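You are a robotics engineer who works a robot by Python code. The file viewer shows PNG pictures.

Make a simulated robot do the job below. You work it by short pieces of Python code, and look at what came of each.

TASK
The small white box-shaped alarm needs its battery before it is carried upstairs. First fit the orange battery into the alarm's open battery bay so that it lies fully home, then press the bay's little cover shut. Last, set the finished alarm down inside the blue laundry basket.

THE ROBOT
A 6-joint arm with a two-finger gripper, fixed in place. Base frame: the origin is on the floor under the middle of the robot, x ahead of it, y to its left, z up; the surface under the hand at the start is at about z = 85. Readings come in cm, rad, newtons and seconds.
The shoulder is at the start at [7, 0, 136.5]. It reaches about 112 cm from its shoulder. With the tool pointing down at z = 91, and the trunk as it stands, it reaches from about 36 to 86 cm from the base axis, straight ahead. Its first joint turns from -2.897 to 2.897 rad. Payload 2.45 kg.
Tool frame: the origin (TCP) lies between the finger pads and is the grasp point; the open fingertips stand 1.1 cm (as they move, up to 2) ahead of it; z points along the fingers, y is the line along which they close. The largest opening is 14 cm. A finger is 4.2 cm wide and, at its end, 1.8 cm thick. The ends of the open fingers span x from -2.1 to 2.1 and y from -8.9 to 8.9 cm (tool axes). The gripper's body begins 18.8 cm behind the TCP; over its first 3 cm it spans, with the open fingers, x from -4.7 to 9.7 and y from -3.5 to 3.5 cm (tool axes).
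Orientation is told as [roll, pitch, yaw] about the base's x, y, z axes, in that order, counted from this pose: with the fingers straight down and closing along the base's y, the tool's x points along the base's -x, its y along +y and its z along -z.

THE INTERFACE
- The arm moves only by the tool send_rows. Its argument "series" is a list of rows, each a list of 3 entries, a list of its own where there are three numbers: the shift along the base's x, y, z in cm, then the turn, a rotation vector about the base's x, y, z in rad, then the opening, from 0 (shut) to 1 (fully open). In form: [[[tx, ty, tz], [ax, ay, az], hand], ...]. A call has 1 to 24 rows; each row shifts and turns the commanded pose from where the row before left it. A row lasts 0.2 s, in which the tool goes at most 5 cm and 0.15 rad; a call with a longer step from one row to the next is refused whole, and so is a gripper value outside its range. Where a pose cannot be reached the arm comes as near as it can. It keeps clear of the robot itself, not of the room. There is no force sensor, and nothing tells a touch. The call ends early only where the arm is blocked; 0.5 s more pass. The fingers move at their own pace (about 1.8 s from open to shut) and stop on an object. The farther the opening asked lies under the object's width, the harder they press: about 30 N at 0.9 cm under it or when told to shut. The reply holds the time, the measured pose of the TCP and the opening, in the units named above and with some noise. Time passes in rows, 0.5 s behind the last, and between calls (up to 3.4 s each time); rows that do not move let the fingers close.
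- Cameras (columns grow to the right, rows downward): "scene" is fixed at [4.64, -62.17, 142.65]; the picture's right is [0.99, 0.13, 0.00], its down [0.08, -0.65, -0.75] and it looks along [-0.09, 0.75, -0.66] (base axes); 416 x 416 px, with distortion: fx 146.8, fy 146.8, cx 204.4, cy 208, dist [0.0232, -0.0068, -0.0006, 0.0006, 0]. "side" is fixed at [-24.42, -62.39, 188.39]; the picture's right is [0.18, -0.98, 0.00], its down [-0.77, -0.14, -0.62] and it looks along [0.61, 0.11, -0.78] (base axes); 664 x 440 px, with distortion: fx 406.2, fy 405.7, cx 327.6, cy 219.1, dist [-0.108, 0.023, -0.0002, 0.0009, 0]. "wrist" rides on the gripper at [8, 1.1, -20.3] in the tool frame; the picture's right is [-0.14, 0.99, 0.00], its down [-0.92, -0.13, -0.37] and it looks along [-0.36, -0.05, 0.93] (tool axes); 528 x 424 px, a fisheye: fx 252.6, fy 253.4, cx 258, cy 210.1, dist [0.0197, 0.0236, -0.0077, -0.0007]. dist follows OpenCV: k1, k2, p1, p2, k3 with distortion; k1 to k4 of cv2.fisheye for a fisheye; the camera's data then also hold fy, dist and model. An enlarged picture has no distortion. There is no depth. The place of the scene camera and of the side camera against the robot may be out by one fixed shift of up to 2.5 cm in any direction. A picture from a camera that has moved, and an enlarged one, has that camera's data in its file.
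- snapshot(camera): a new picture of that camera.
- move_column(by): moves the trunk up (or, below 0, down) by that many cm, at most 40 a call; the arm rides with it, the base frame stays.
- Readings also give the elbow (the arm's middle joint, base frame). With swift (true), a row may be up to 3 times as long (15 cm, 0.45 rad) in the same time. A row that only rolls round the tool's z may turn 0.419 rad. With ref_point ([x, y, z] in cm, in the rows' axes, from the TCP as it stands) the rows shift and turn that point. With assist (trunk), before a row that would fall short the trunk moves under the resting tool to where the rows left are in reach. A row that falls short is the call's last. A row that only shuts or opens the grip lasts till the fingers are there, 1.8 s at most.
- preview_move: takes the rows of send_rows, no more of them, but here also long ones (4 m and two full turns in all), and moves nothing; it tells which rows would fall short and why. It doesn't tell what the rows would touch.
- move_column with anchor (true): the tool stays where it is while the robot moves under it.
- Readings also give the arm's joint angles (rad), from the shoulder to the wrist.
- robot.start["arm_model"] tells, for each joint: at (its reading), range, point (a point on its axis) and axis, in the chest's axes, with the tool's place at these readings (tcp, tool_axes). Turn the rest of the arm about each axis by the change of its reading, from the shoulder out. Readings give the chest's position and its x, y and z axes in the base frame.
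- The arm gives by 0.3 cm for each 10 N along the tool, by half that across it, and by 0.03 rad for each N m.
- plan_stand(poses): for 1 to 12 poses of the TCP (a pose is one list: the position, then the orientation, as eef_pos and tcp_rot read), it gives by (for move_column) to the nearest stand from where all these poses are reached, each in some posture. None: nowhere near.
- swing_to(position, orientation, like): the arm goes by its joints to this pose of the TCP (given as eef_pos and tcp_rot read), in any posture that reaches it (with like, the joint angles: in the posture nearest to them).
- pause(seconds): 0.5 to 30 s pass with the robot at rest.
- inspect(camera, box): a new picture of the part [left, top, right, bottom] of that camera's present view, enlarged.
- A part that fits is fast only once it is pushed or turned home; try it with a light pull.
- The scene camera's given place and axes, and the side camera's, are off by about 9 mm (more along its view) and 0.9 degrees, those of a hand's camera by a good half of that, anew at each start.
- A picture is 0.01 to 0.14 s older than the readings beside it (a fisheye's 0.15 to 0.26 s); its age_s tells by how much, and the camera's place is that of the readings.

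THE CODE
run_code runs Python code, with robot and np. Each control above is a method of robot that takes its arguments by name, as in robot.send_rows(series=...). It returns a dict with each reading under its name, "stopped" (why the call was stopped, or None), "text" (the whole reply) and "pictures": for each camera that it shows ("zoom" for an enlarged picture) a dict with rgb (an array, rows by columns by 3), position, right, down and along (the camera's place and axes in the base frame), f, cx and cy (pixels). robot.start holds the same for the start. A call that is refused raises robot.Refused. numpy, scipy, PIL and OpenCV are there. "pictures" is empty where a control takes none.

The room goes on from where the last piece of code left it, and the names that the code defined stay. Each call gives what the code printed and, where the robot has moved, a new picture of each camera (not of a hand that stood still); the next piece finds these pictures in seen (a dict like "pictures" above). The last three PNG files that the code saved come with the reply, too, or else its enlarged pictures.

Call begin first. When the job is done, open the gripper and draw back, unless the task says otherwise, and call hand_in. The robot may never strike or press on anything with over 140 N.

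Request:
begin()

```text
The code runs in /workdir/runs/start0.
time_s: 0.0
eef_pos: [-13.39, -47.55, 137.75]
tcp_rot: [0.001, -0.001, 0.0]
width: 14.02
joint angles: [1.976, 0.234, 0.0, 1.604, 0.0, 1.304, -1.976]
elbow: [1.59, -12.61, 175.71]
trunk travel left (down, up): [-17.5, 5.5]
chest position: [3.96, 0.07, 136.45]
chest axes: [[1.0, 0.0, 0.0], [0.0, 1.0, 0.0], [0.0, 0.0, 1.0]]
at 0 s; pictures: scene, wrist, side
```

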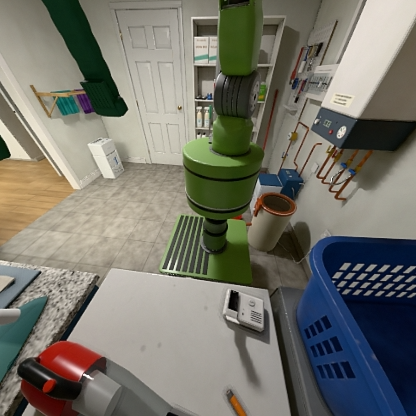

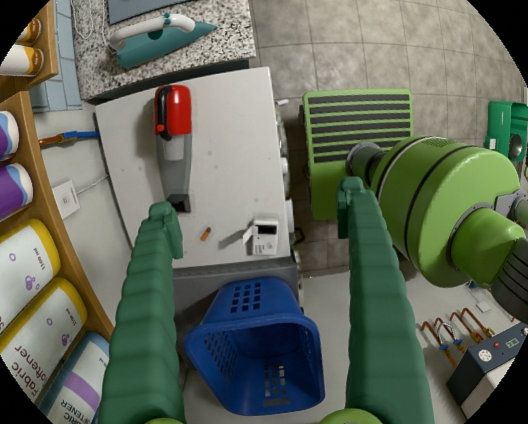

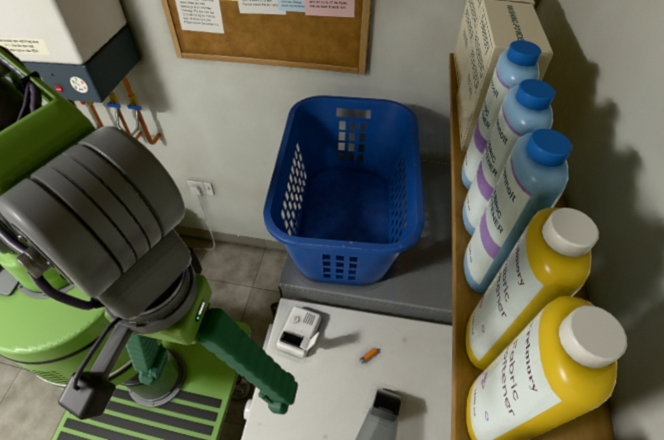

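```python
print(robot.start.keys())
print(robot.start['text'])
print(robot.start['arm_model'])
for k,v in robot.start['pictures'].items():
    print(k,{a:b for a,b in v.items() if a!='rgb'})
r=robot.inspect(camera='scene',box=[205,270,285,350])
from PIL import Image
Image.fromarray(r['pictures']['zoom']['rgb']).save('a.png')
print(r['text'])
print({a:b for a,b in r['pictures']['zoom'].items() if a!='rgb'})
r=robot.inspect(camera='side',box=[265,285,395,385])
Image.fromarray(r['pictures']['zoom']['rgb']).save('b.png')
r=robot.inspect(camera='wrist',box=[190,190,300,280])
Image.fromarray(r['pictures']['zoom']['rgb']).save('c.png')
```

```text
dict_keys(['stopped', 'text', 'time_s', 'eef_pos', 'tcp_rot', 'width', 'joint angles', 'elbow', 'trunk travel left (down, up)', 'chest position', 'chest axes', 'pictures', 'arm_model'])
time_s: 0.0
eef_pos: [-13.39, -47.55, 137.75]
tcp_rot: [0.001, -0.001, 0.0]
width: 14.02
joint angles: [1.976, 0.234, 0.0, 1.604, 0.0, 1.304, -1.976]
elbow: [1.59, -12.61, 175.71]
trunk travel left (down, up): [-17.5, 5.5]
chest position: [3.96, 0.07, 136.45]
chest axes: [[1.0, 0.0, 0.0], [0.0, 1.0, 0.0], [0.0, 0.0, 1.0]]
{'at': [1.97519, 0.23422, 0.0, 1.60448, 0.0, 1.30289, -1.97519], 'range': [[-2.86234, 2.86234], [-1.46608, 2.05949], [0.0, 0.0], [0.03491, 2.56563], [-2.86234, 2.86234], [-2.00713, 2.00713], [-3.00197, 3.00197]], 'point': [[3.0, 0.0, -17.5], [3.0, 0.0, 0.0], [1.86, -2.66, 12.14], [-2.33, -12.46, 39.53], [-7.41, -24.33, 40.14], [-17.32, -47.48, 33.23], [-17.32, -47.48, 26.23]], 'axis': [[0.0, 0.0, -1.0], [0.9193, -0.3935, 0.0], [0.0, 0.0, 0.0], [0.9193, -0.3935, 0.0], [-0.3794, -0.8866, -0.2647], [0.9193, -0.3935, -0.0001], [-0.0001, 0.0, -1.0]], 'slides': [False, False, False, False, False, False, False], 'tcp': [-17.32, -47.48, 1.23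], 'tool_axes': [[-1.0, 0.0, 0.0001], [0.0, 1.0, 0.0], [-0.0001, 0.0, -1.0]]}
scene {'position': array([  4.64, -62.17, 142.65]), 'right': array([0.992 , 0.1259, 0.    ]), 'down': array([ 0.0828, -0.6525, -0.7533]), 'along': array([-0.0948,  0.7473, -0.6577]), 'f': 146.8, 'cx': 204.4, 'cy': 208.0, 'fy': 146.8, 'dist': array([ 0.0232, -0.0068, -0.0006,  0.0006,  0.    ]), 'model': 'radial', 'age_s': 0.097}
wrist {'position': array([-21.38, -46.32, 158.  ]), 'right': array([ 1.377e-01,  9.905e-01, -4.000e-04]), 'down': array([ 0.9206, -0.1278,  0.3689]), 'along': array([ 0.3654, -0.0512, -0.9294]), 'f': 252.6, 'cx': 258.0, 'cy': 210.1, 'fy': 253.4, 'dist': array([ 0.0197,  0.0236, -0.0077, -0.0007]), 'model': 'fisheye', 'age_s': 0.172}
side {'position': array([-24.42, -62.39, 188.39]), 'right': array([ 0.1812, -0.9834,  0.    ]), 'down': array([-0.7685, -0.1416, -0.624 ]), 'along': array([ 0.6137,  0.1131, -0.7814]), 'f': 406.2, 'cx': 327.6, 'cy': 219.1, 'fy': 405.7, 'dist': array([-0.108 ,  0.023 , -0.0002,  0.0009,  0.    ]), 'model': 'radial', 'age_s': 0.053}
5.25 times; it has an f, cx and cy of its own
{'position': array([  4.64, -62.17, 142.65]), 'right': array([0.992 , 0.1259, 0.    ]), 'down': array([ 0.0828, -0.6525, -0.7533]), 'along': array([-0.0948,  0.7473, -0.6577]), 'f': 770.4, 'cx': -2.7, 'cy': -321.1, 'age_s': 0.097}
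at 0 s; pictures: a.png, b.png, c.png
```

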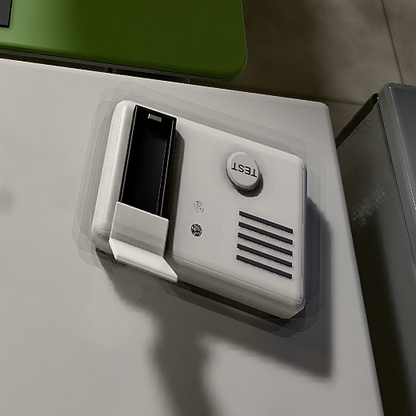

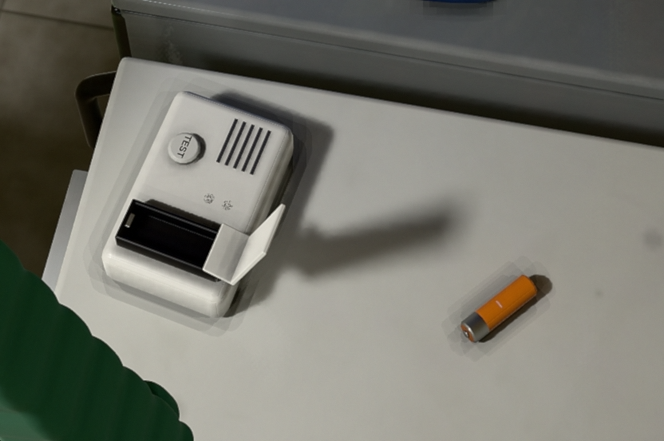

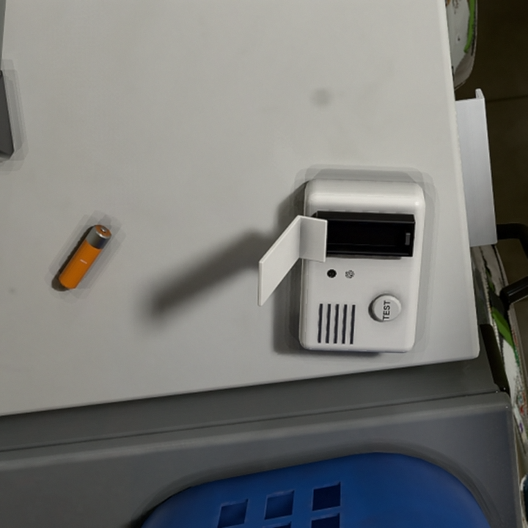

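```python
import cv2, numpy as np
from scipy.spatial.transform import Rotation as Rot
np.set_printoptions(precision=3,suppress=True,linewidth=160)
def ray(c,u,v):
    f=c['f']; fy=c.get('fy',f)
    K=np.array([[f,0,c['cx']],[0,fy,c['cy']],[0,0,1.]])
    p=np.array([[[u,v]]],float)
    m=c.get('model')
    if m=='fisheye': x,y=cv2.fisheye.undistortPoints(p,K,np.array(c['dist'],float))[0,0]
    elif m=='radial': x,y=cv2.undistortPoints(p,K,np.array(c['dist'],float))[0,0]
    else: x,y=(u-c['cx'])/f,(v-c['cy'])/fy
    d=x*np.array(c['right'])+y*np.array(c['down'])+np.array(c['along'])
    return np.array(c['position'],float),d/np.linalg.norm(d)
def proj(c,P):
    P=np.atleast_2d(np.array(P,float))-c['position']
    Q=np.stack([P@c['right'],P@c['down'],P@c['along']],1)
    f=c['f']; fy=c.get('fy',f)
    K=np.array([[f,0,c['cx']],[0,fy,c['cy']],[0,0,1.]])
    m=c.get('model')
    if m=='fisheye': return cv2.fisheye.projectPoints(Q[None],np.zeros(3),np.zeros(3),K,np.array(c['dist'],float))[0][0]
    d=np.array(c['dist'],float) if m=='radial' else np.zeros(5)
    return cv2.projectPoints(Q,np.zeros(3),np.zeros(3),K,d)[0][:,0]
def onz(c,u,v,z):
    o,d=ray(c,u,v); return o+d*(z-o[2])/d[2]
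def tri(obs):
    A=np.zeros((3,3));b=np.zeros(3);R=[]
    for c,u,v in obs:
        o,d=ray(c,u,v);M=np.eye(3)-np.outer(d,d);A+=M;b+=M@o;R.append((o,M))
    p=np.linalg.solve(A,b)
    return p,[round(float(np.linalg.norm(M@(p-o))),2) for o,M in R]
def zoom(cam,box,name=None):
    r=robot.inspect(camera=cam,box=[int(round(b)) for b in box]); c=r['pictures']['zoom']
    if name: Image.fromarray(c['rgb']).save(name)
    return c
A=zoom('scene',[205,270,285,350]);B=zoom('side',[265,285,395,385]);C=zoom('wrist',[190,190,300,280])
print('test',tri([(A,243,167),(B,184,147),(C,387,309)]))
print('table corner',tri([(A,326,103),(B,122,58),(C,479,357)]))
print('contact',tri([(A,155,118),(B,130,220),(C,408,239)]))
print('bat',tri([(B,500,306),(C,84,260)]))
print('cover tip',tri([(B,283,205),(C,260,305)]),tri([(B,266,254),(C,260,262)]))
```

```text
test (array([ 15.612, -47.102,  95.468]), [0.59, 0.52, 1.1])
table corner (array([ 22.064, -41.575,  91.903]), [0.37, 0.69, 1.05])
contact (array([ 10.937, -45.219,  95.474]), [0.6, 0.48, 1.08])
bat (array([ 10.727, -66.107,  92.605]), [0.63, 0.63])
cover tip (array([ 10.419, -54.143, 101.869]), [0.74, 0.74]) (array([  7.711, -53.754, 101.927]), [0.68, 0.68])
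at 0 s; pictures: 005_zoom.png, 006_zoom.png, 007_zoom.png
```

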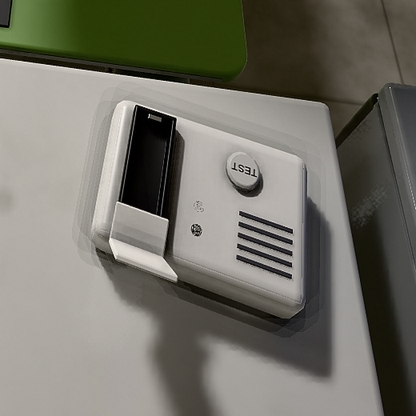

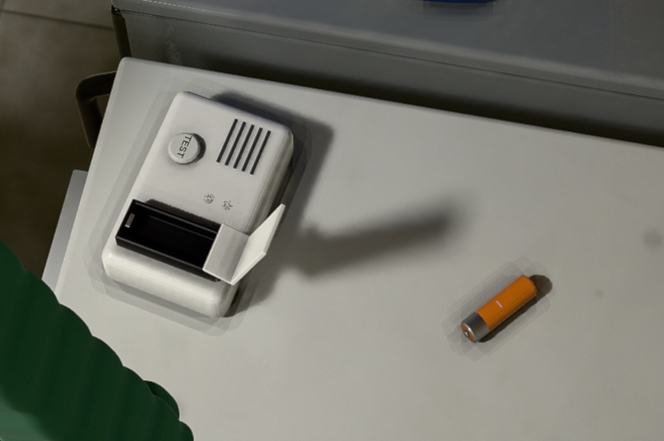

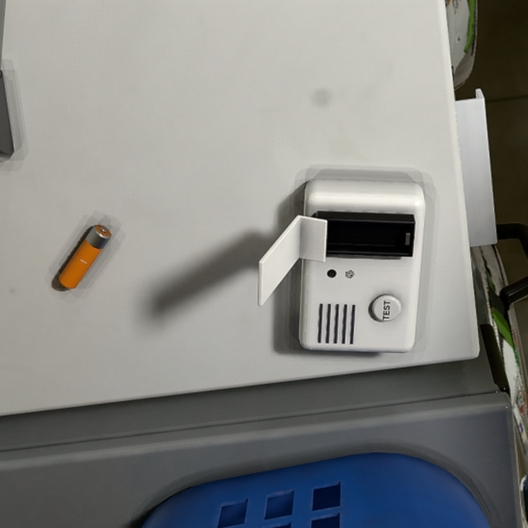

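```python
R0=np.diag([-1.,1,-1])
def Rof(rpy): return Rot.from_euler('xyz',rpy).as_matrix()@R0
def rpyof(R): return Rot.from_matrix(R@R0.T).as_euler('xyz')
S={'pos':np.array(robot.start['eef_pos']),'R':Rof([0,0,0]),'g':1.0,'last':robot.start}
def show(r):
    print('t',r.get('time_s'),'pos',r['eef_pos'],'rot',r['tcp_rot'],'w',r['width'],'stopped',r['stopped'],'q',r['joint angles'],'elbow',r['elbow'],'trunk',r['trunk travel left (down, up)'])
def mkrows(p0,Ra,p1,Rb,g,step=4.0,ast=0.12):
    d=np.array(p1,float)-p0; rv=Rot.from_matrix(Rb@Ra.T).as_rotvec()
    n=int(max(1,np.ceil(np.linalg.norm(d)/step-1e-9),np.ceil(np.linalg.norm(rv)/ast-1e-9)))
    return [[(d/n).tolist(),(rv/n).tolist(),float(g)] for _ in range(n)]
def send(rows,quiet=False,**kw):
    r=None
    for i in range(0,len(rows),24):
        ch=rows[i:i+24]
        r=robot.send_rows(series=ch,**kw); S['last']=r
        for d,rv,g in ch:
            S['pos']=S['pos']+np.array(d); S['R']=Rot.from_rotvec(rv).as_matrix()@S['R']; S['g']=g
        if r['stopped']:
            print('STOPPED',r['text']); S['pos']=np.array(r['eef_pos']); S['R']=Rof(r['tcp_rot']); break
    if not quiet: show(r)
    return r
def goto(p=None,R=None,g=None,step=4.0,ast=0.12,quiet=False,**kw):
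    p=S['pos'] if p is None else np.array(p,float); R=S['R'] if R is None else R; g=S['g'] if g is None else g
    return send(mkrows(S['pos'],S['R'],p,R,g,step,ast),quiet=quiet,**kw)
def prev(p,R=None):
    R=S['R'] if R is None else R
    rows=[[(np.array(p,float)-S['pos']).tolist(),Rot.from_matrix(R@S['R'].T).as_rotvec().tolist(),S['g']]]
    print(robot.preview_move(series=rows)['text'])
def snap(cam,name=None):
    c=robot.snapshot(camera=cam)['pictures'][cam]
    if name: Image.fromarray(c['rgb']).save(name)
    return c
W0=robot.start['pictures']['wrist']; SC0=robot.start['pictures']['scene']; SD0=robot.start['pictures']['side']; C0=C
prev([10,-50,130])
prev([10,-50,92])
r=goto([10,-50,130])
print(r['text'])
```

```text
every row is in reach
every row is in reach
t 2.0 pos [9.93, -49.98, 129.75] rot [0.0, 0.004, -0.001] w 14.02 stopped None q [1.508, 0.248, 0.0, 1.803, -0.003, 1.093, -1.506] elbow [7.77, -14.06, 175.76] trunk [-17.5, 5.5]
time_s: 2.0
eef_pos: [9.93, -49.98, 129.75]
tcp_rot: [0.0, 0.004, -0.001]
width: 14.02
joint angles: [1.508, 0.248, 0.0, 1.803, -0.003, 1.093, -1.506]
elbow: [7.77, -14.06, 175.76]
joints allow a turn about the tool's z of: [4.538, -1.396]
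trunk travel left (down, up): [-17.5, 5.5]
chest position: [3.93, 0.09, 136.45]
chest axes: [[1.0, 0.0001, 0.0002], [-0.0001, 1.0, -0.0002], [-0.0002, 0.0002, 1.0]]
at 2 s; pictures: scene, wrist, side
```

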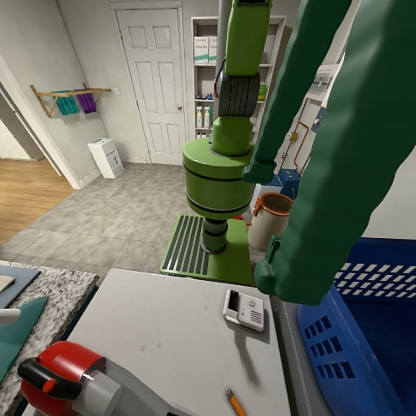

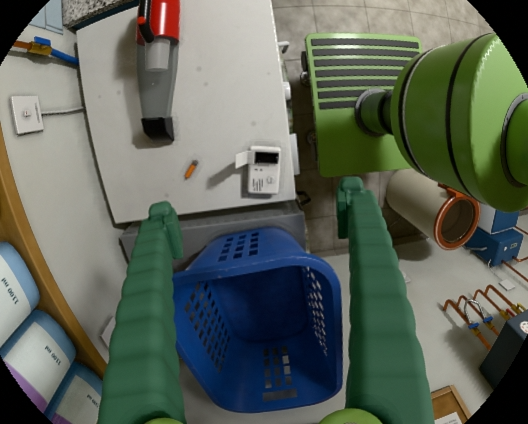

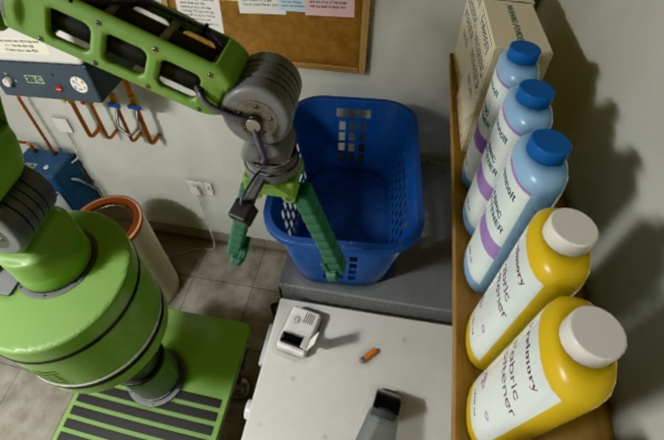

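```python
W1=seen['wrist']; SD1=seen['side']
C1=zoom('wrist',[175,120,305,220],'a.png')
Image.fromarray(W1['rgb']).resize((1056,848),Image.LANCZOS).save('b.png')
Image.fromarray(W0['rgb']).resize((1056,848),Image.LANCZOS).save('c.png')
```

```text
at 2 s; pictures: a.png, b.png, c.png
```

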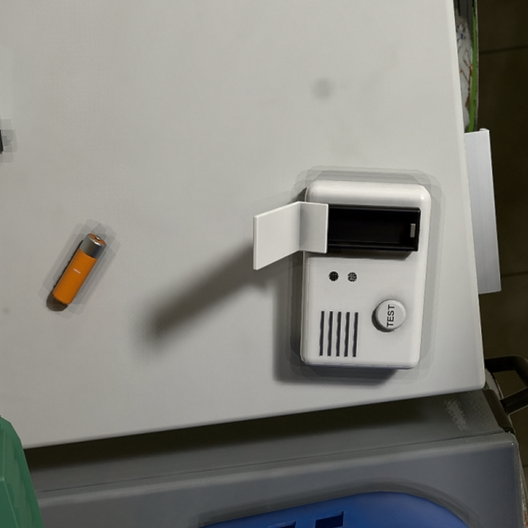

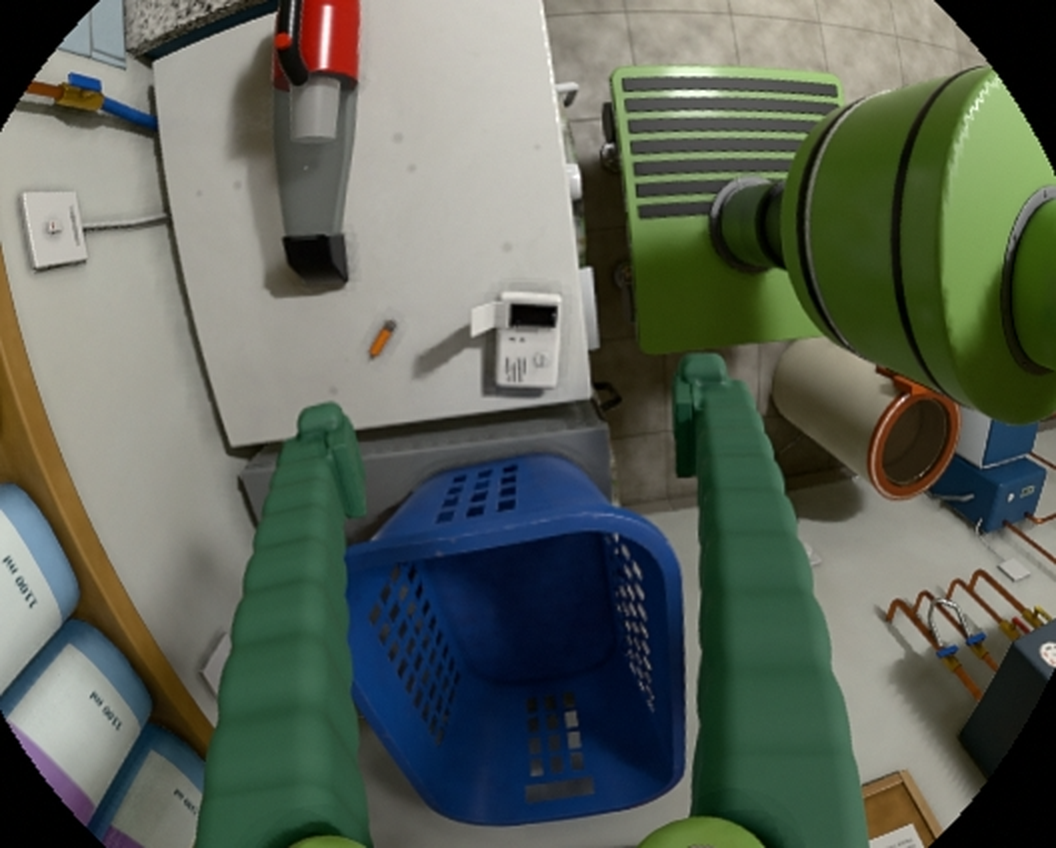

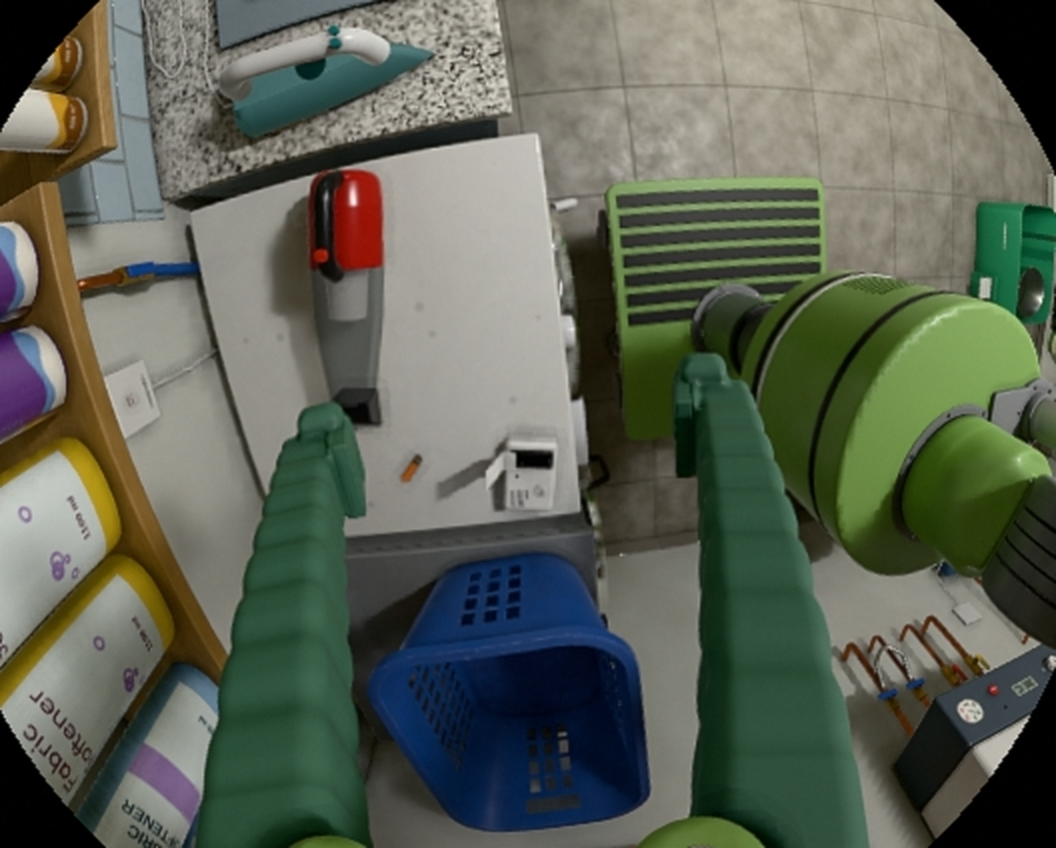

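```python
print('test',tri([(C1,391,315),(C0,387,309)]))
print('table corner',tri([(C1,485,388),(C0,479,357)]))
print('spot',tri([(C1,322,88),(C0,321,97)]))
print('contact',tri([(C1,413,231),(C0,408,239)]))
print('bat',tri([(C1,79,270),(C0,84,260)]))
print('cover tip',tri([(C1,254,269),(C0,260,305)]),tri([(C1,254,216),(C0,260,262)]))
print('table far corner',tri([(W1,153/2,60/2),(W0,192/2,211/2)]))
print('all 4 test',tri([(C1,391,315),(C0,387,309),(A,243,167),(B,184,147)]))
# shelf edge
for z in (135,140,145,150,155):
    print(z,'side',onz(SD1,452,60,z),onz(SD1,452,430,z),'w0',onz(W0,28,92,z),onz(W0,108,328,z),'w1',onz(W1,8,150,z),onz(W1,102,362,z))
```

```text
test (array([ 18.263, -47.762,  89.049]), [0.08, 0.08])
table corner (array([ 25.745, -41.636,  84.606]), [0.11, 0.11])
spot (array([  3.935, -50.278,  85.211]), [0.07, 0.07])
contact (array([ 12.935, -45.765,  89.624]), [0.08, 0.08])
bat (array([ 13.017, -68.037,  86.475]), [0.1, 0.1])
cover tip (array([ 12.53 , -55.154,  96.705]), [0.04, 0.04]) (array([  9.616, -54.659,  96.814]), [0.06, 0.06])
table far corner (array([-34.844, -96.14 ,  85.293]), [0.08, 0.08])
all 4 test (array([ 15.895, -47.262,  95.371]), [0.85, 1.2, 0.65, 0.47])
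135 side [ 74.255 -76.369 135.   ] [-12.216 -75.578 135.   ] w0 [-30.294 -71.636 135.   ] [  3.729 -73.08  135.   ] w1 [ -0.38  -69.456 135.   ] [ 24.572 -70.83  135.   ]
140 side [ 65.014 -75.06  140.   ] [-13.359 -74.343 140.   ] w0 [-28.356 -66.132 140.   ] [ -1.73  -67.262 140.   ] w1 [  0.39  -62.577 140.   ] [ 17.053 -63.495 140.   ]
145 side [ 55.773 -73.751 145.   ] [-14.502 -73.108 145.   ] w0 [-26.418 -60.629 145.   ] [ -7.188 -61.445 145.   ] w1 [  1.161 -55.698 145.   ] [  9.534 -56.159 145.   ]
150 side [ 46.532 -72.442 150.   ] [-15.645 -71.873 150.   ] w0 [-24.481 -55.125 150.   ] [-12.646 -55.628 150.   ] w1 [  1.932 -48.819 150.   ] [  2.015 -48.823 150.   ]
155 side [ 37.291 -71.133 155.   ] [-16.788 -70.638 155.   ] w0 [-22.543 -49.622 155.   ] [-18.105 -49.81  155.   ] w1 [  2.703 -41.94  155.   ] [ -5.504 -41.488 155.   ]
at 2 s; pictures: none, as the robot has not moved
```

```python
def zoomat(P,half=44,name=None,cam='wrist'):
    c=snap(cam); u,v=proj(c,P)[0]
    H,W=c['rgb'].shape[:2]
    u=min(max(u,half),W-half); v=min(max(v,half),H-half)
    return zoom(cam,[u-half,v-half,u+half,v+half],name)
print('basket hole',tri([(W1,510/2,470/2),(W0,513/2,571/2)]))
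print('basket rim near',tri([(W1,570/2,513/2),(W0,570/2,634/2)]))
goto([14,-47,104])
V=[]
V.append(zoomat([15,-49.5,89],55,'a.png'))
V.append(zoomat([12,-49,90],36,'b.png'))
V.append(zoomat([13,-68,86],30,'c.png'))
```

```text
basket hole (array([ 31.845, -54.   ,  90.789]), [0.25, 0.25])
basket rim near (array([ 26.108, -46.7  , 112.192]), [0.63, 0.63])
t 3.9 pos [13.97, -46.78, 103.54] rot [0.002, 0.002, -0.001] w 14.02 stopped None q [1.421, 0.606, 0.0, 2.084, -0.002, 0.454, -1.419] elbow [11.26, -26.65, 168.6] trunk [-17.5, 5.5]
at 4 s; pictures: scene, wrist, side, a.png, b.png, c.png
```

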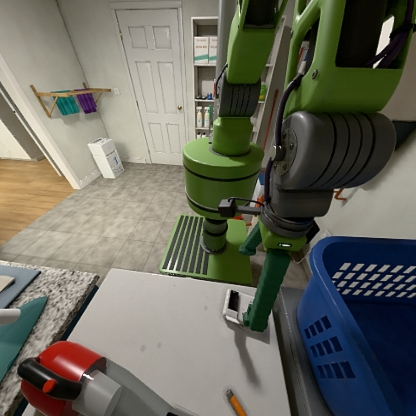

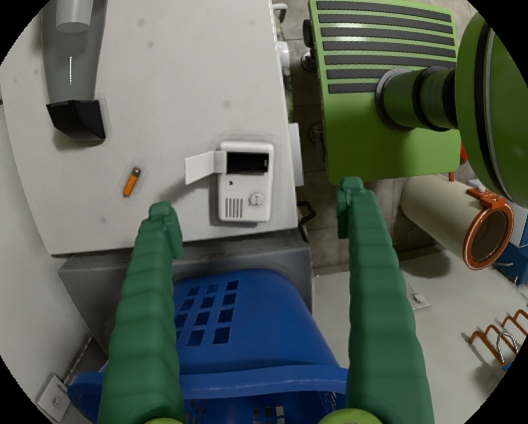

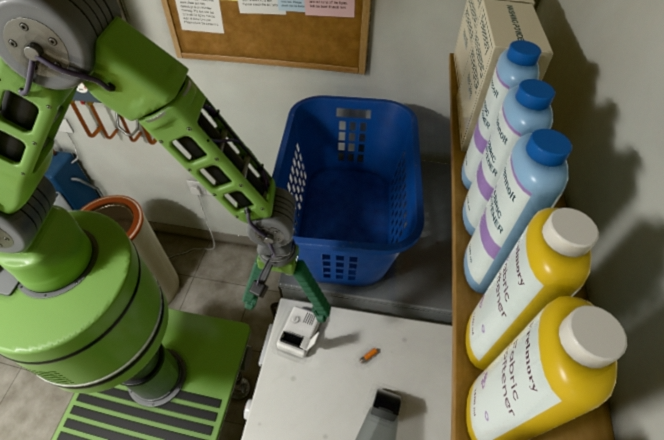

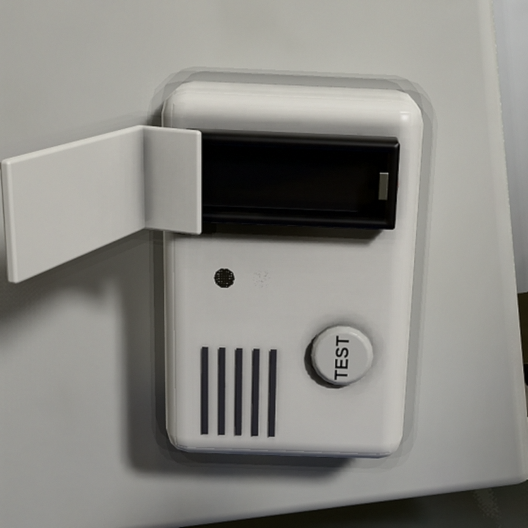

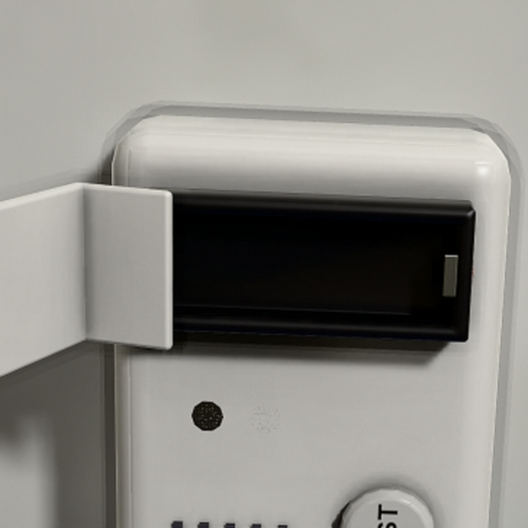

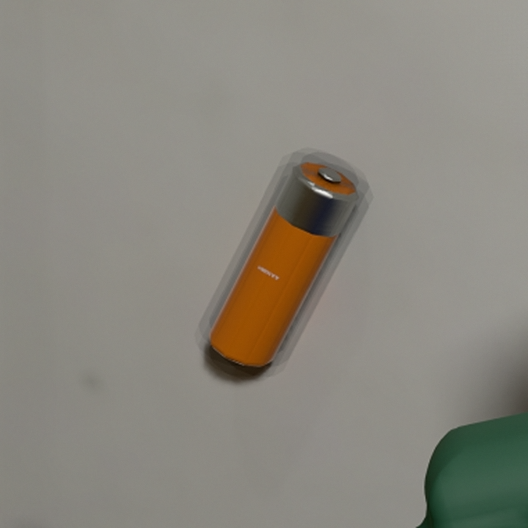

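```python
v=V[0]
for n,a,b in [('lip -x',(328,204),(201,130)),('lip +x',(328,253),(201,234)),('bend -x',(300,202),(143,127)),('bend +x',(300,250),(146,227)),('tip -x',(254,216),(1,160)),('tip +x',(254,269),(9,282)),('bay -x+y',(420,209),(399,141)),('bay +x+y',(418,251),(395,229)),('test',(391,315),(343,357)),('contact',(413,231),(383,186))]:
    print(n,tri([(C1,*a),(v,*b)]))
def gam(c,name,g=0.45,sc=2):
    im=(255*(c['rgb']/255.)**g).astype(np.uint8)
    Image.fromarray(im).resize((int(im.shape[1]*sc),int(im.shape[0]*sc)),Image.BICUBIC).save(name)
gam(V[1],'a.png')
zoom('side',[265,285,395,385],'b.png')
```

```text
lip -x (array([ 10.397, -50.692,  89.642]), [0.17, 0.17])
lip +x (array([ 13.366, -51.164,  89.97 ]), [0.15, 0.15])
bend -x (array([ 10.088, -52.409,  89.391]), [0.15, 0.15])
bend +x (array([ 13.066, -52.914,  89.273]), [0.14, 0.14])
tip -x (array([  9.59 , -54.665,  96.083]), [0.13, 0.13])
tip +x (array([ 12.557, -55.204,  96.048]), [0.1, 0.1])
bay -x+y (array([ 12.145, -44.853,  85.635]), [0.15, 0.15])
bay +x+y (array([ 15.201, -45.283,  84.586]), [0.07, 0.07])
test (array([ 18.967, -47.661,  86.365]), [0.04, 0.04])
contact (array([ 13.548, -45.516,  85.552]), [0.14, 0.14])
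at 4 s; pictures: a.png, b.png
```

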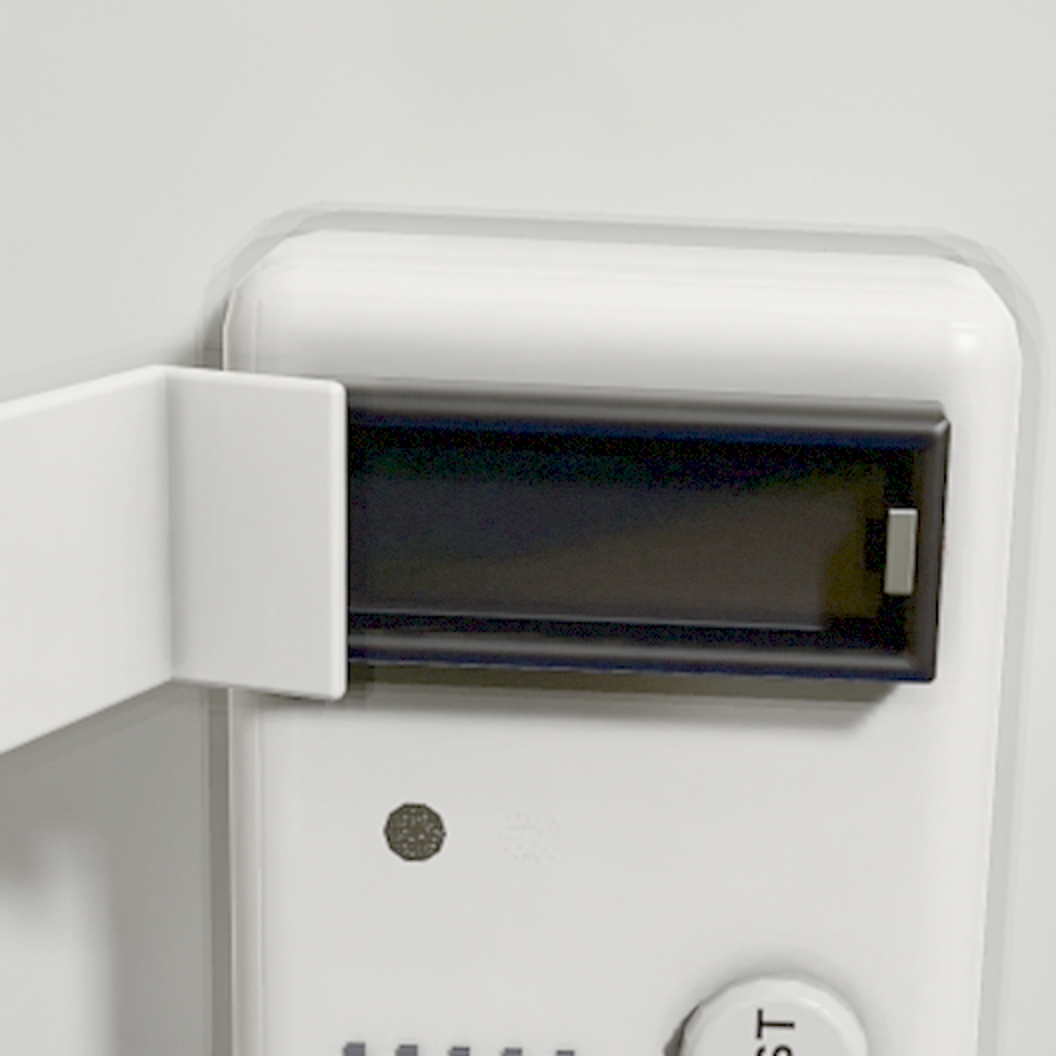

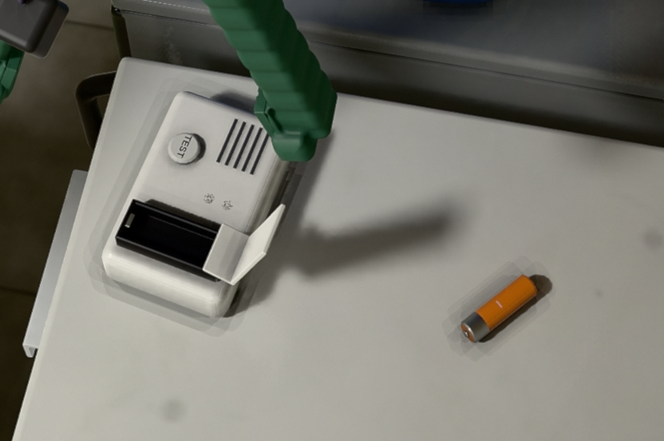

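```python
for i in range(3):
    r=robot.pause(seconds=0.5); show(r)
r=send([[[0,0,0],[0,0,0],1.0]])
r=send([[[0,0,0],[0,0,0],1.0]])
print(S['pos'])
CAMP=np.array([8,1.1,-20.3])
def campos(p,R): return np.array(p)+R@CAMP
for yaw,pitch,p in [(-np.pi/2,0,[13,-36,100]),(-np.pi/2,0.0,[13,-40,98])]:
    R=Rof([0,pitch,yaw]); print(campos(p,R)); prev(p,R)
```

```text
t 4.4 pos [13.99, -46.81, 103.56] rot [-0.001, 0.001, -0.001] w 14.02 stopped None q [1.422, 0.604, 0.0, 2.086, 0.0, 0.452, -1.422] elbow [11.15, -26.63, 168.44] trunk [-17.5, 5.5]
t 4.9 pos [13.99, -46.82, 103.56] rot [-0.001, 0.001, -0.001] w 14.02 stopped None q [1.422, 0.604, 0.0, 2.086, 0.0, 0.452, -1.422] elbow [11.15, -26.63, 168.44] trunk [-17.5, 5.5]
t 5.4 pos [13.99, -46.81, 103.56] rot [-0.001, 0.001, -0.001] w 14.02 stopped None q [1.422, 0.604, 0.0, 2.086, 0.0, 0.452, -1.422] elbow [11.15, -26.63, 168.44] trunk [-17.5, 5.5]
t 5.6 pos [13.99, -46.82, 103.56] rot [-0.001, 0.001, -0.001] w 14.02 stopped None q [1.422, 0.604, 0.0, 2.086, 0.0, 0.452, -1.422] elbow [11.15, -26.63, 168.44] trunk [-17.5, 5.5]
t 5.9 pos [13.99, -46.81, 103.56] rot [-0.001, 0.001, -0.001] w 14.02 stopped None q [1.422, 0.604, 0.0, 2.086, 0.0, 0.452, -1.422] elbow [11.15, -26.63, 168.44] trunk [-17.5, 5.5]
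[ 14. -47. 104.]
[ 14.1 -28.  120.3]
every row is in reach
[ 14.1 -32.  118.3]
every row is in reach
at 6 s; pictures: scene, wrist, side
```

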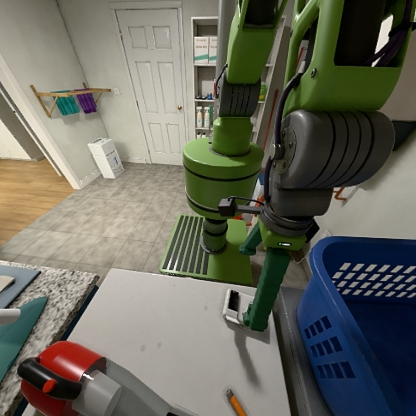

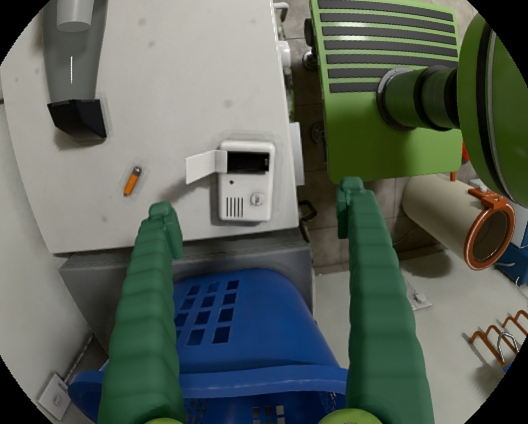

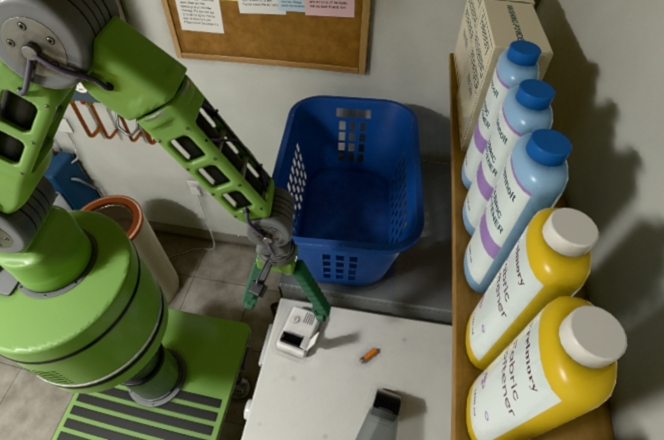

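```python
VW={}
def settle(t=0.5):
    r=robot.pause(seconds=t); S['last']=r; return r
def view(key,P,half,name=None):
    c=zoomat(P,half,name); r=S['last']
    c['tp']=np.array(r['eef_pos']); c['tR']=Rof(r['tcp_rot']); VW[key]=c; return c
settle(); view('v0',[14,-50,90],62,'a.png')
goto([11,-40,103],Rof([0,0,-np.pi/2-0.15]))
goto([13,-37,96])
settle(); view('v1',[14,-50,90],62,'b.png')
c=view('v1z',[12,-49,89.5],30); gam(c,'c.png',0.5,2)
```

```text
t 9.8 pos [11.1, -39.89, 103.05] rot [0.002, -0.002, -1.719] w 14.02 stopped None q [1.471, 0.529, 0.0, 2.302, 0.003, 0.309, 0.246] elbow [9.42, -24.17, 170.56] trunk [-17.5, 5.5]
t 10.7 pos [13.03, -36.96, 95.93] rot [0.0, -0.002, -1.718] w 14.02 stopped None q [1.405, 0.698, 0.0, 2.353, -0.009, 0.091, 0.319] elbow [11.99, -29.25, 165.88] trunk [-17.5, 5.5]
at 11 s; pictures: scene, wrist, side, a.png, b.png, c.png
```

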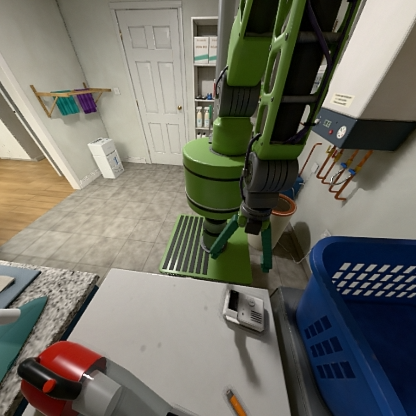

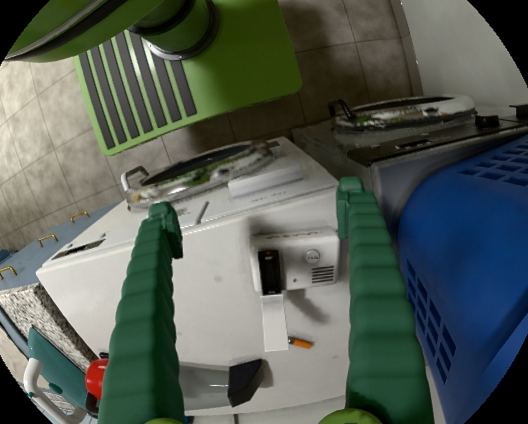

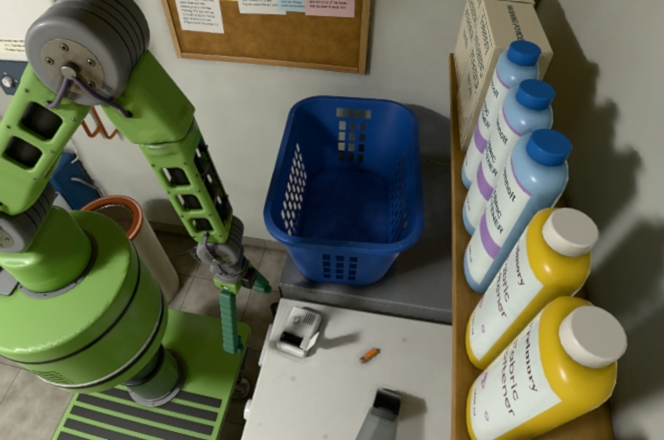

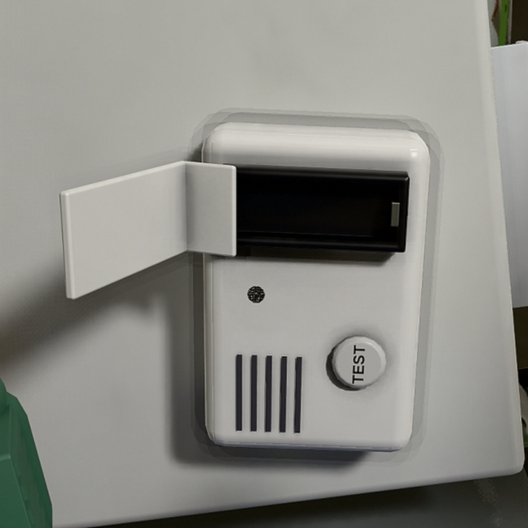

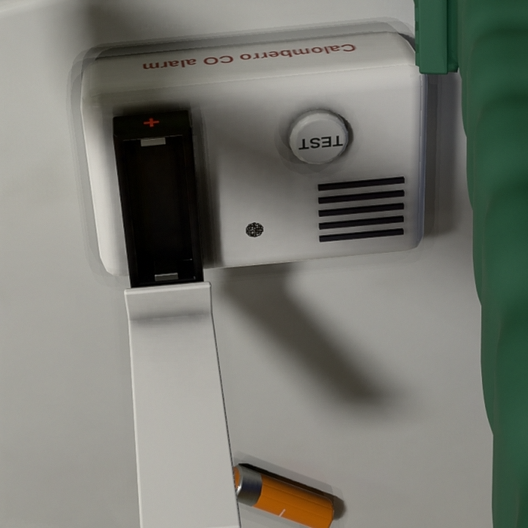

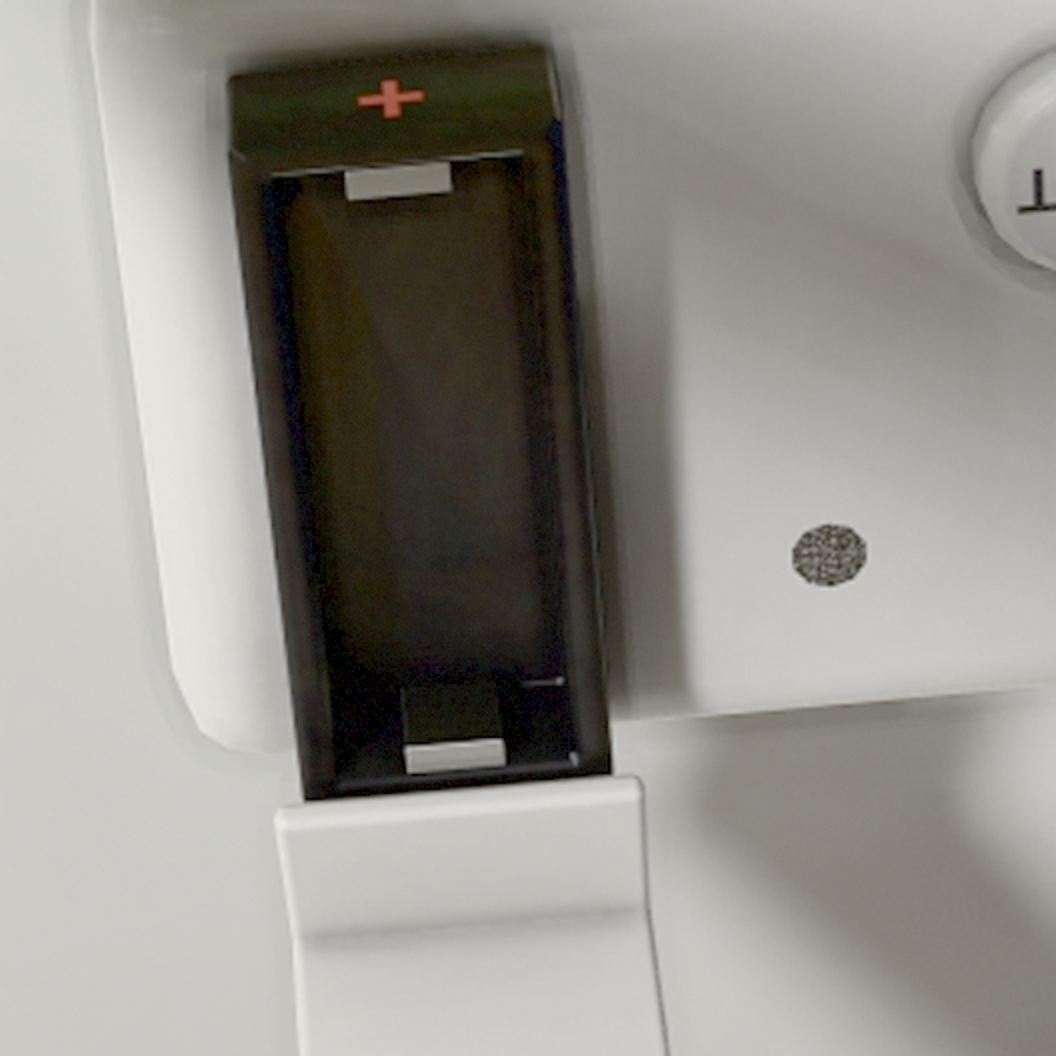

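```python
goto([11,-40,103])
goto([3,-47,103],Rof([0,0,-0.15]))
prev([3,-48,94],Rof([0,-0.8,-0.15]))
goto([3,-48,94],Rof([0,-0.8,-0.15]))
settle(); view('v2',[13,-50,91],62,'a.png')
c=view('v2z',[12,-49.5,90],40); gam(c,'b.png',0.6,2)
```

```text
t 12.0 pos [11.17, -39.76, 102.99] rot [0.004, 0.001, -1.715] w 14.02 stopped None q [1.468, 0.531, 0.0, 2.304, 0.009, 0.307, 0.241] elbow [9.27, -24.55, 170.12] trunk [-17.5, 5.5]
t 15.1 pos [2.95, -46.75, 102.99] rot [0.001, -0.005, -0.146] w 14.02 stopped None q [1.66, 0.618, 0.0, 2.091, 0.012, 0.436, -1.525] elbow [4.68, -26.85, 168.31] trunk [-17.5, 5.5]
every row is in reach
t 17.0 pos [3.05, -47.88, 93.93] rot [-0.005, -0.801, -0.143] w 14.02 stopped None q [2.112, 1.082, 0.0, 1.812, 0.99, 0.918, -2.857] elbow [-12.9, -33.13, 152.46] trunk [-17.5, 5.5]
at 17 s; pictures: scene, wrist, side, a.png, b.png
```

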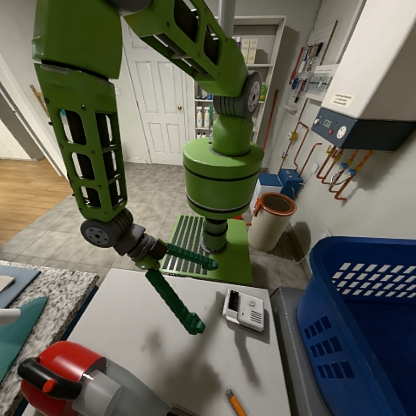

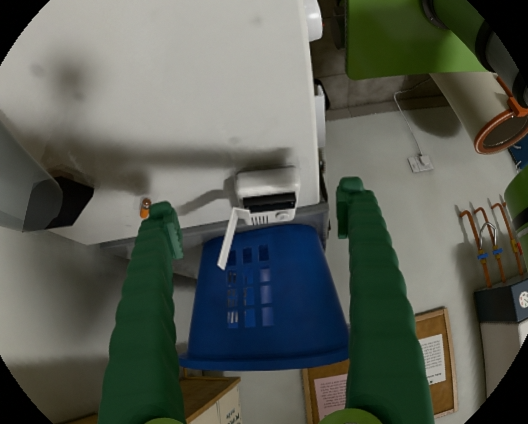

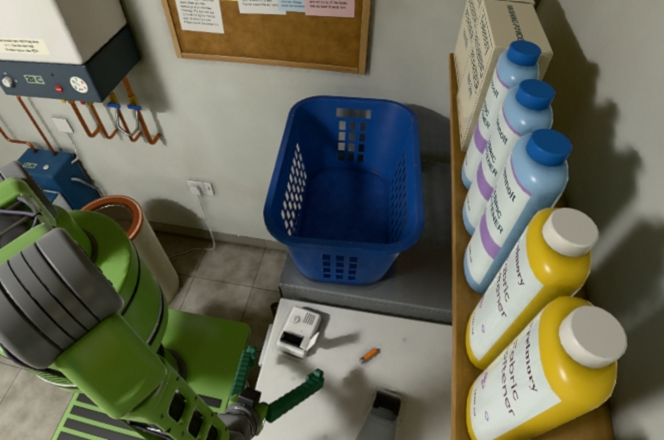

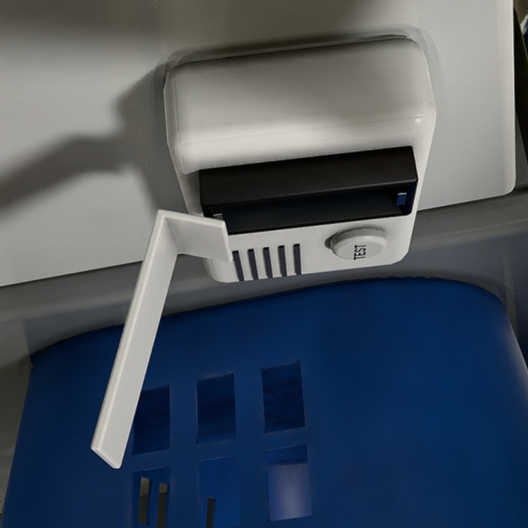

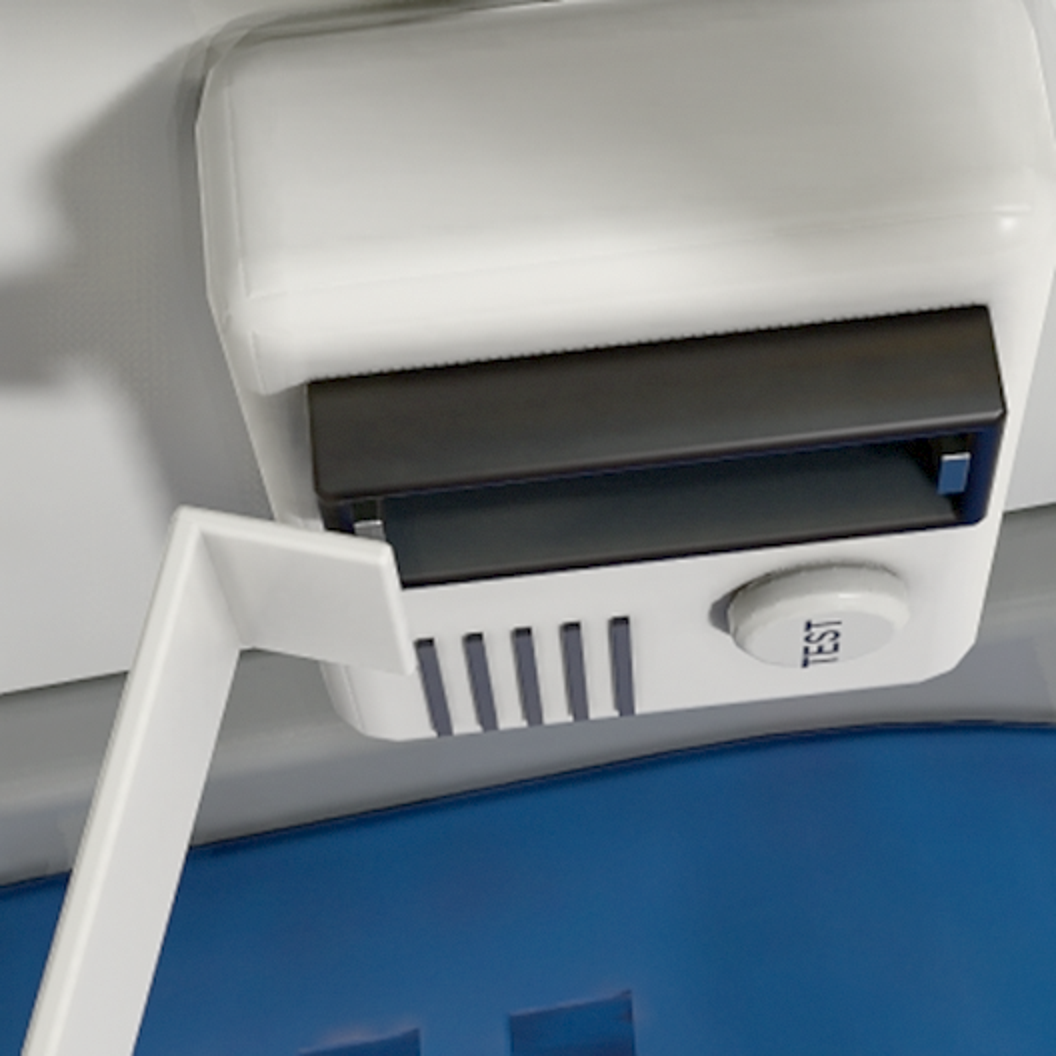

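```python
from scipy.optimize import least_squares
for k in VW: print(k,{a:b for a,b in VW[k].items() if a!='rgb'})
def big(c,name,box=None,sc=2,g=0.7,grid=True):
    im=(255*(c['rgb']/255.)**g).astype(np.uint8)
    if box is None: box=[0,0,im.shape[1],im.shape[0]]
    l,t,r,b=box
    im=cv2.resize(im[t:b,l:r],None,fx=sc,fy=sc,interpolation=cv2.INTER_CUBIC)
    Image.fromarray(im).save(name)
big(VW['v0'],'a.png');big(VW['v1'],'b.png');big(VW['v2'],'c.png')
```

```text
v0 {'position': array([  5.93, -45.75, 124.  ]), 'right': array([ 0.139,  0.99 , -0.   ]), 'down': array([ 0.921, -0.129,  0.367]), 'along': array([ 0.364, -0.051, -0.93 ]), 'f': 1001.6, 'cx': 360.7, 'cy': 404.0, 'age_s': 0.177, 'tp': array([ 13.99, -46.81, 103.56]), 'tR': array([[-1.   ,  0.001, -0.001],
       [ 0.001,  1.   , -0.001],
       [ 0.001, -0.001, -1.   ]])}
v1 {'position': array([ 15.33, -28.92, 116.32]), 'right': array([ 0.96 , -0.28 ,  0.002]), 'down': array([-0.261, -0.892,  0.368]), 'along': array([-0.101, -0.354, -0.93 ]), 'f': 926.5, 'cx': 113.2, 'cy': -36.6, 'age_s': 0.182, 'tp': array([ 13.02, -36.94,  95.96]), 'tR': array([[ 0.144,  0.99 ,  0.002],
       [ 0.99 , -0.144,  0.001],
       [ 0.001,  0.002, -1.   ]])}
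v1z {'position': array([ 15.33, -28.92, 116.32]), 'right': array([ 0.96 , -0.28 ,  0.002]), 'down': array([-0.261, -0.892,  0.368]), 'along': array([-0.101, -0.354, -0.93 ]), 'f': 1969.7, 'cx': 114.2, 'cy': -288.6, 'age_s': 0.182, 'tp': array([ 13.02, -36.94,  95.96]), 'tR': array([[ 0.144,  0.99 ,  0.002],
       [ 0.99 , -0.144,  0.001],
       [ 0.001,  0.002, -1.   ]])}
v2 {'position': array([-16.77, -43.79, 102.43]), 'right': array([0.242, 0.966, 0.094]), 'down': array([ 0.357, -0.178,  0.917]), 'along': array([ 0.902, -0.188, -0.388]), 'f': 1028.7, 'cx': 259.2, 'cy': 220.4, 'age_s': 0.2, 'tp': array([  3.02, -47.88,  93.91]), 'tR': array([[-0.691,  0.147,  0.708],
       [ 0.099,  0.989, -0.108],
       [-0.716, -0.004, -0.698]])}
v2z {'position': array([-16.77, -43.79, 102.43]), 'right': array([0.242, 0.966, 0.094]), 'down': array([ 0.357, -0.178,  0.917]), 'along': array([ 0.902, -0.188, -0.388]), 'f': 1638.9, 'cx': 250.4, 'cy': 271.1, 'age_s': 0.2, 'tp': array([  3.02, -47.88,  93.91]), 'tR': array([[-0.691,  0.147,  0.708],
       [ 0.099,  0.989, -0.108],
       [-0.716, -0.004, -0.698]])}
at 17 s; pictures: a.png, b.png, c.png
```

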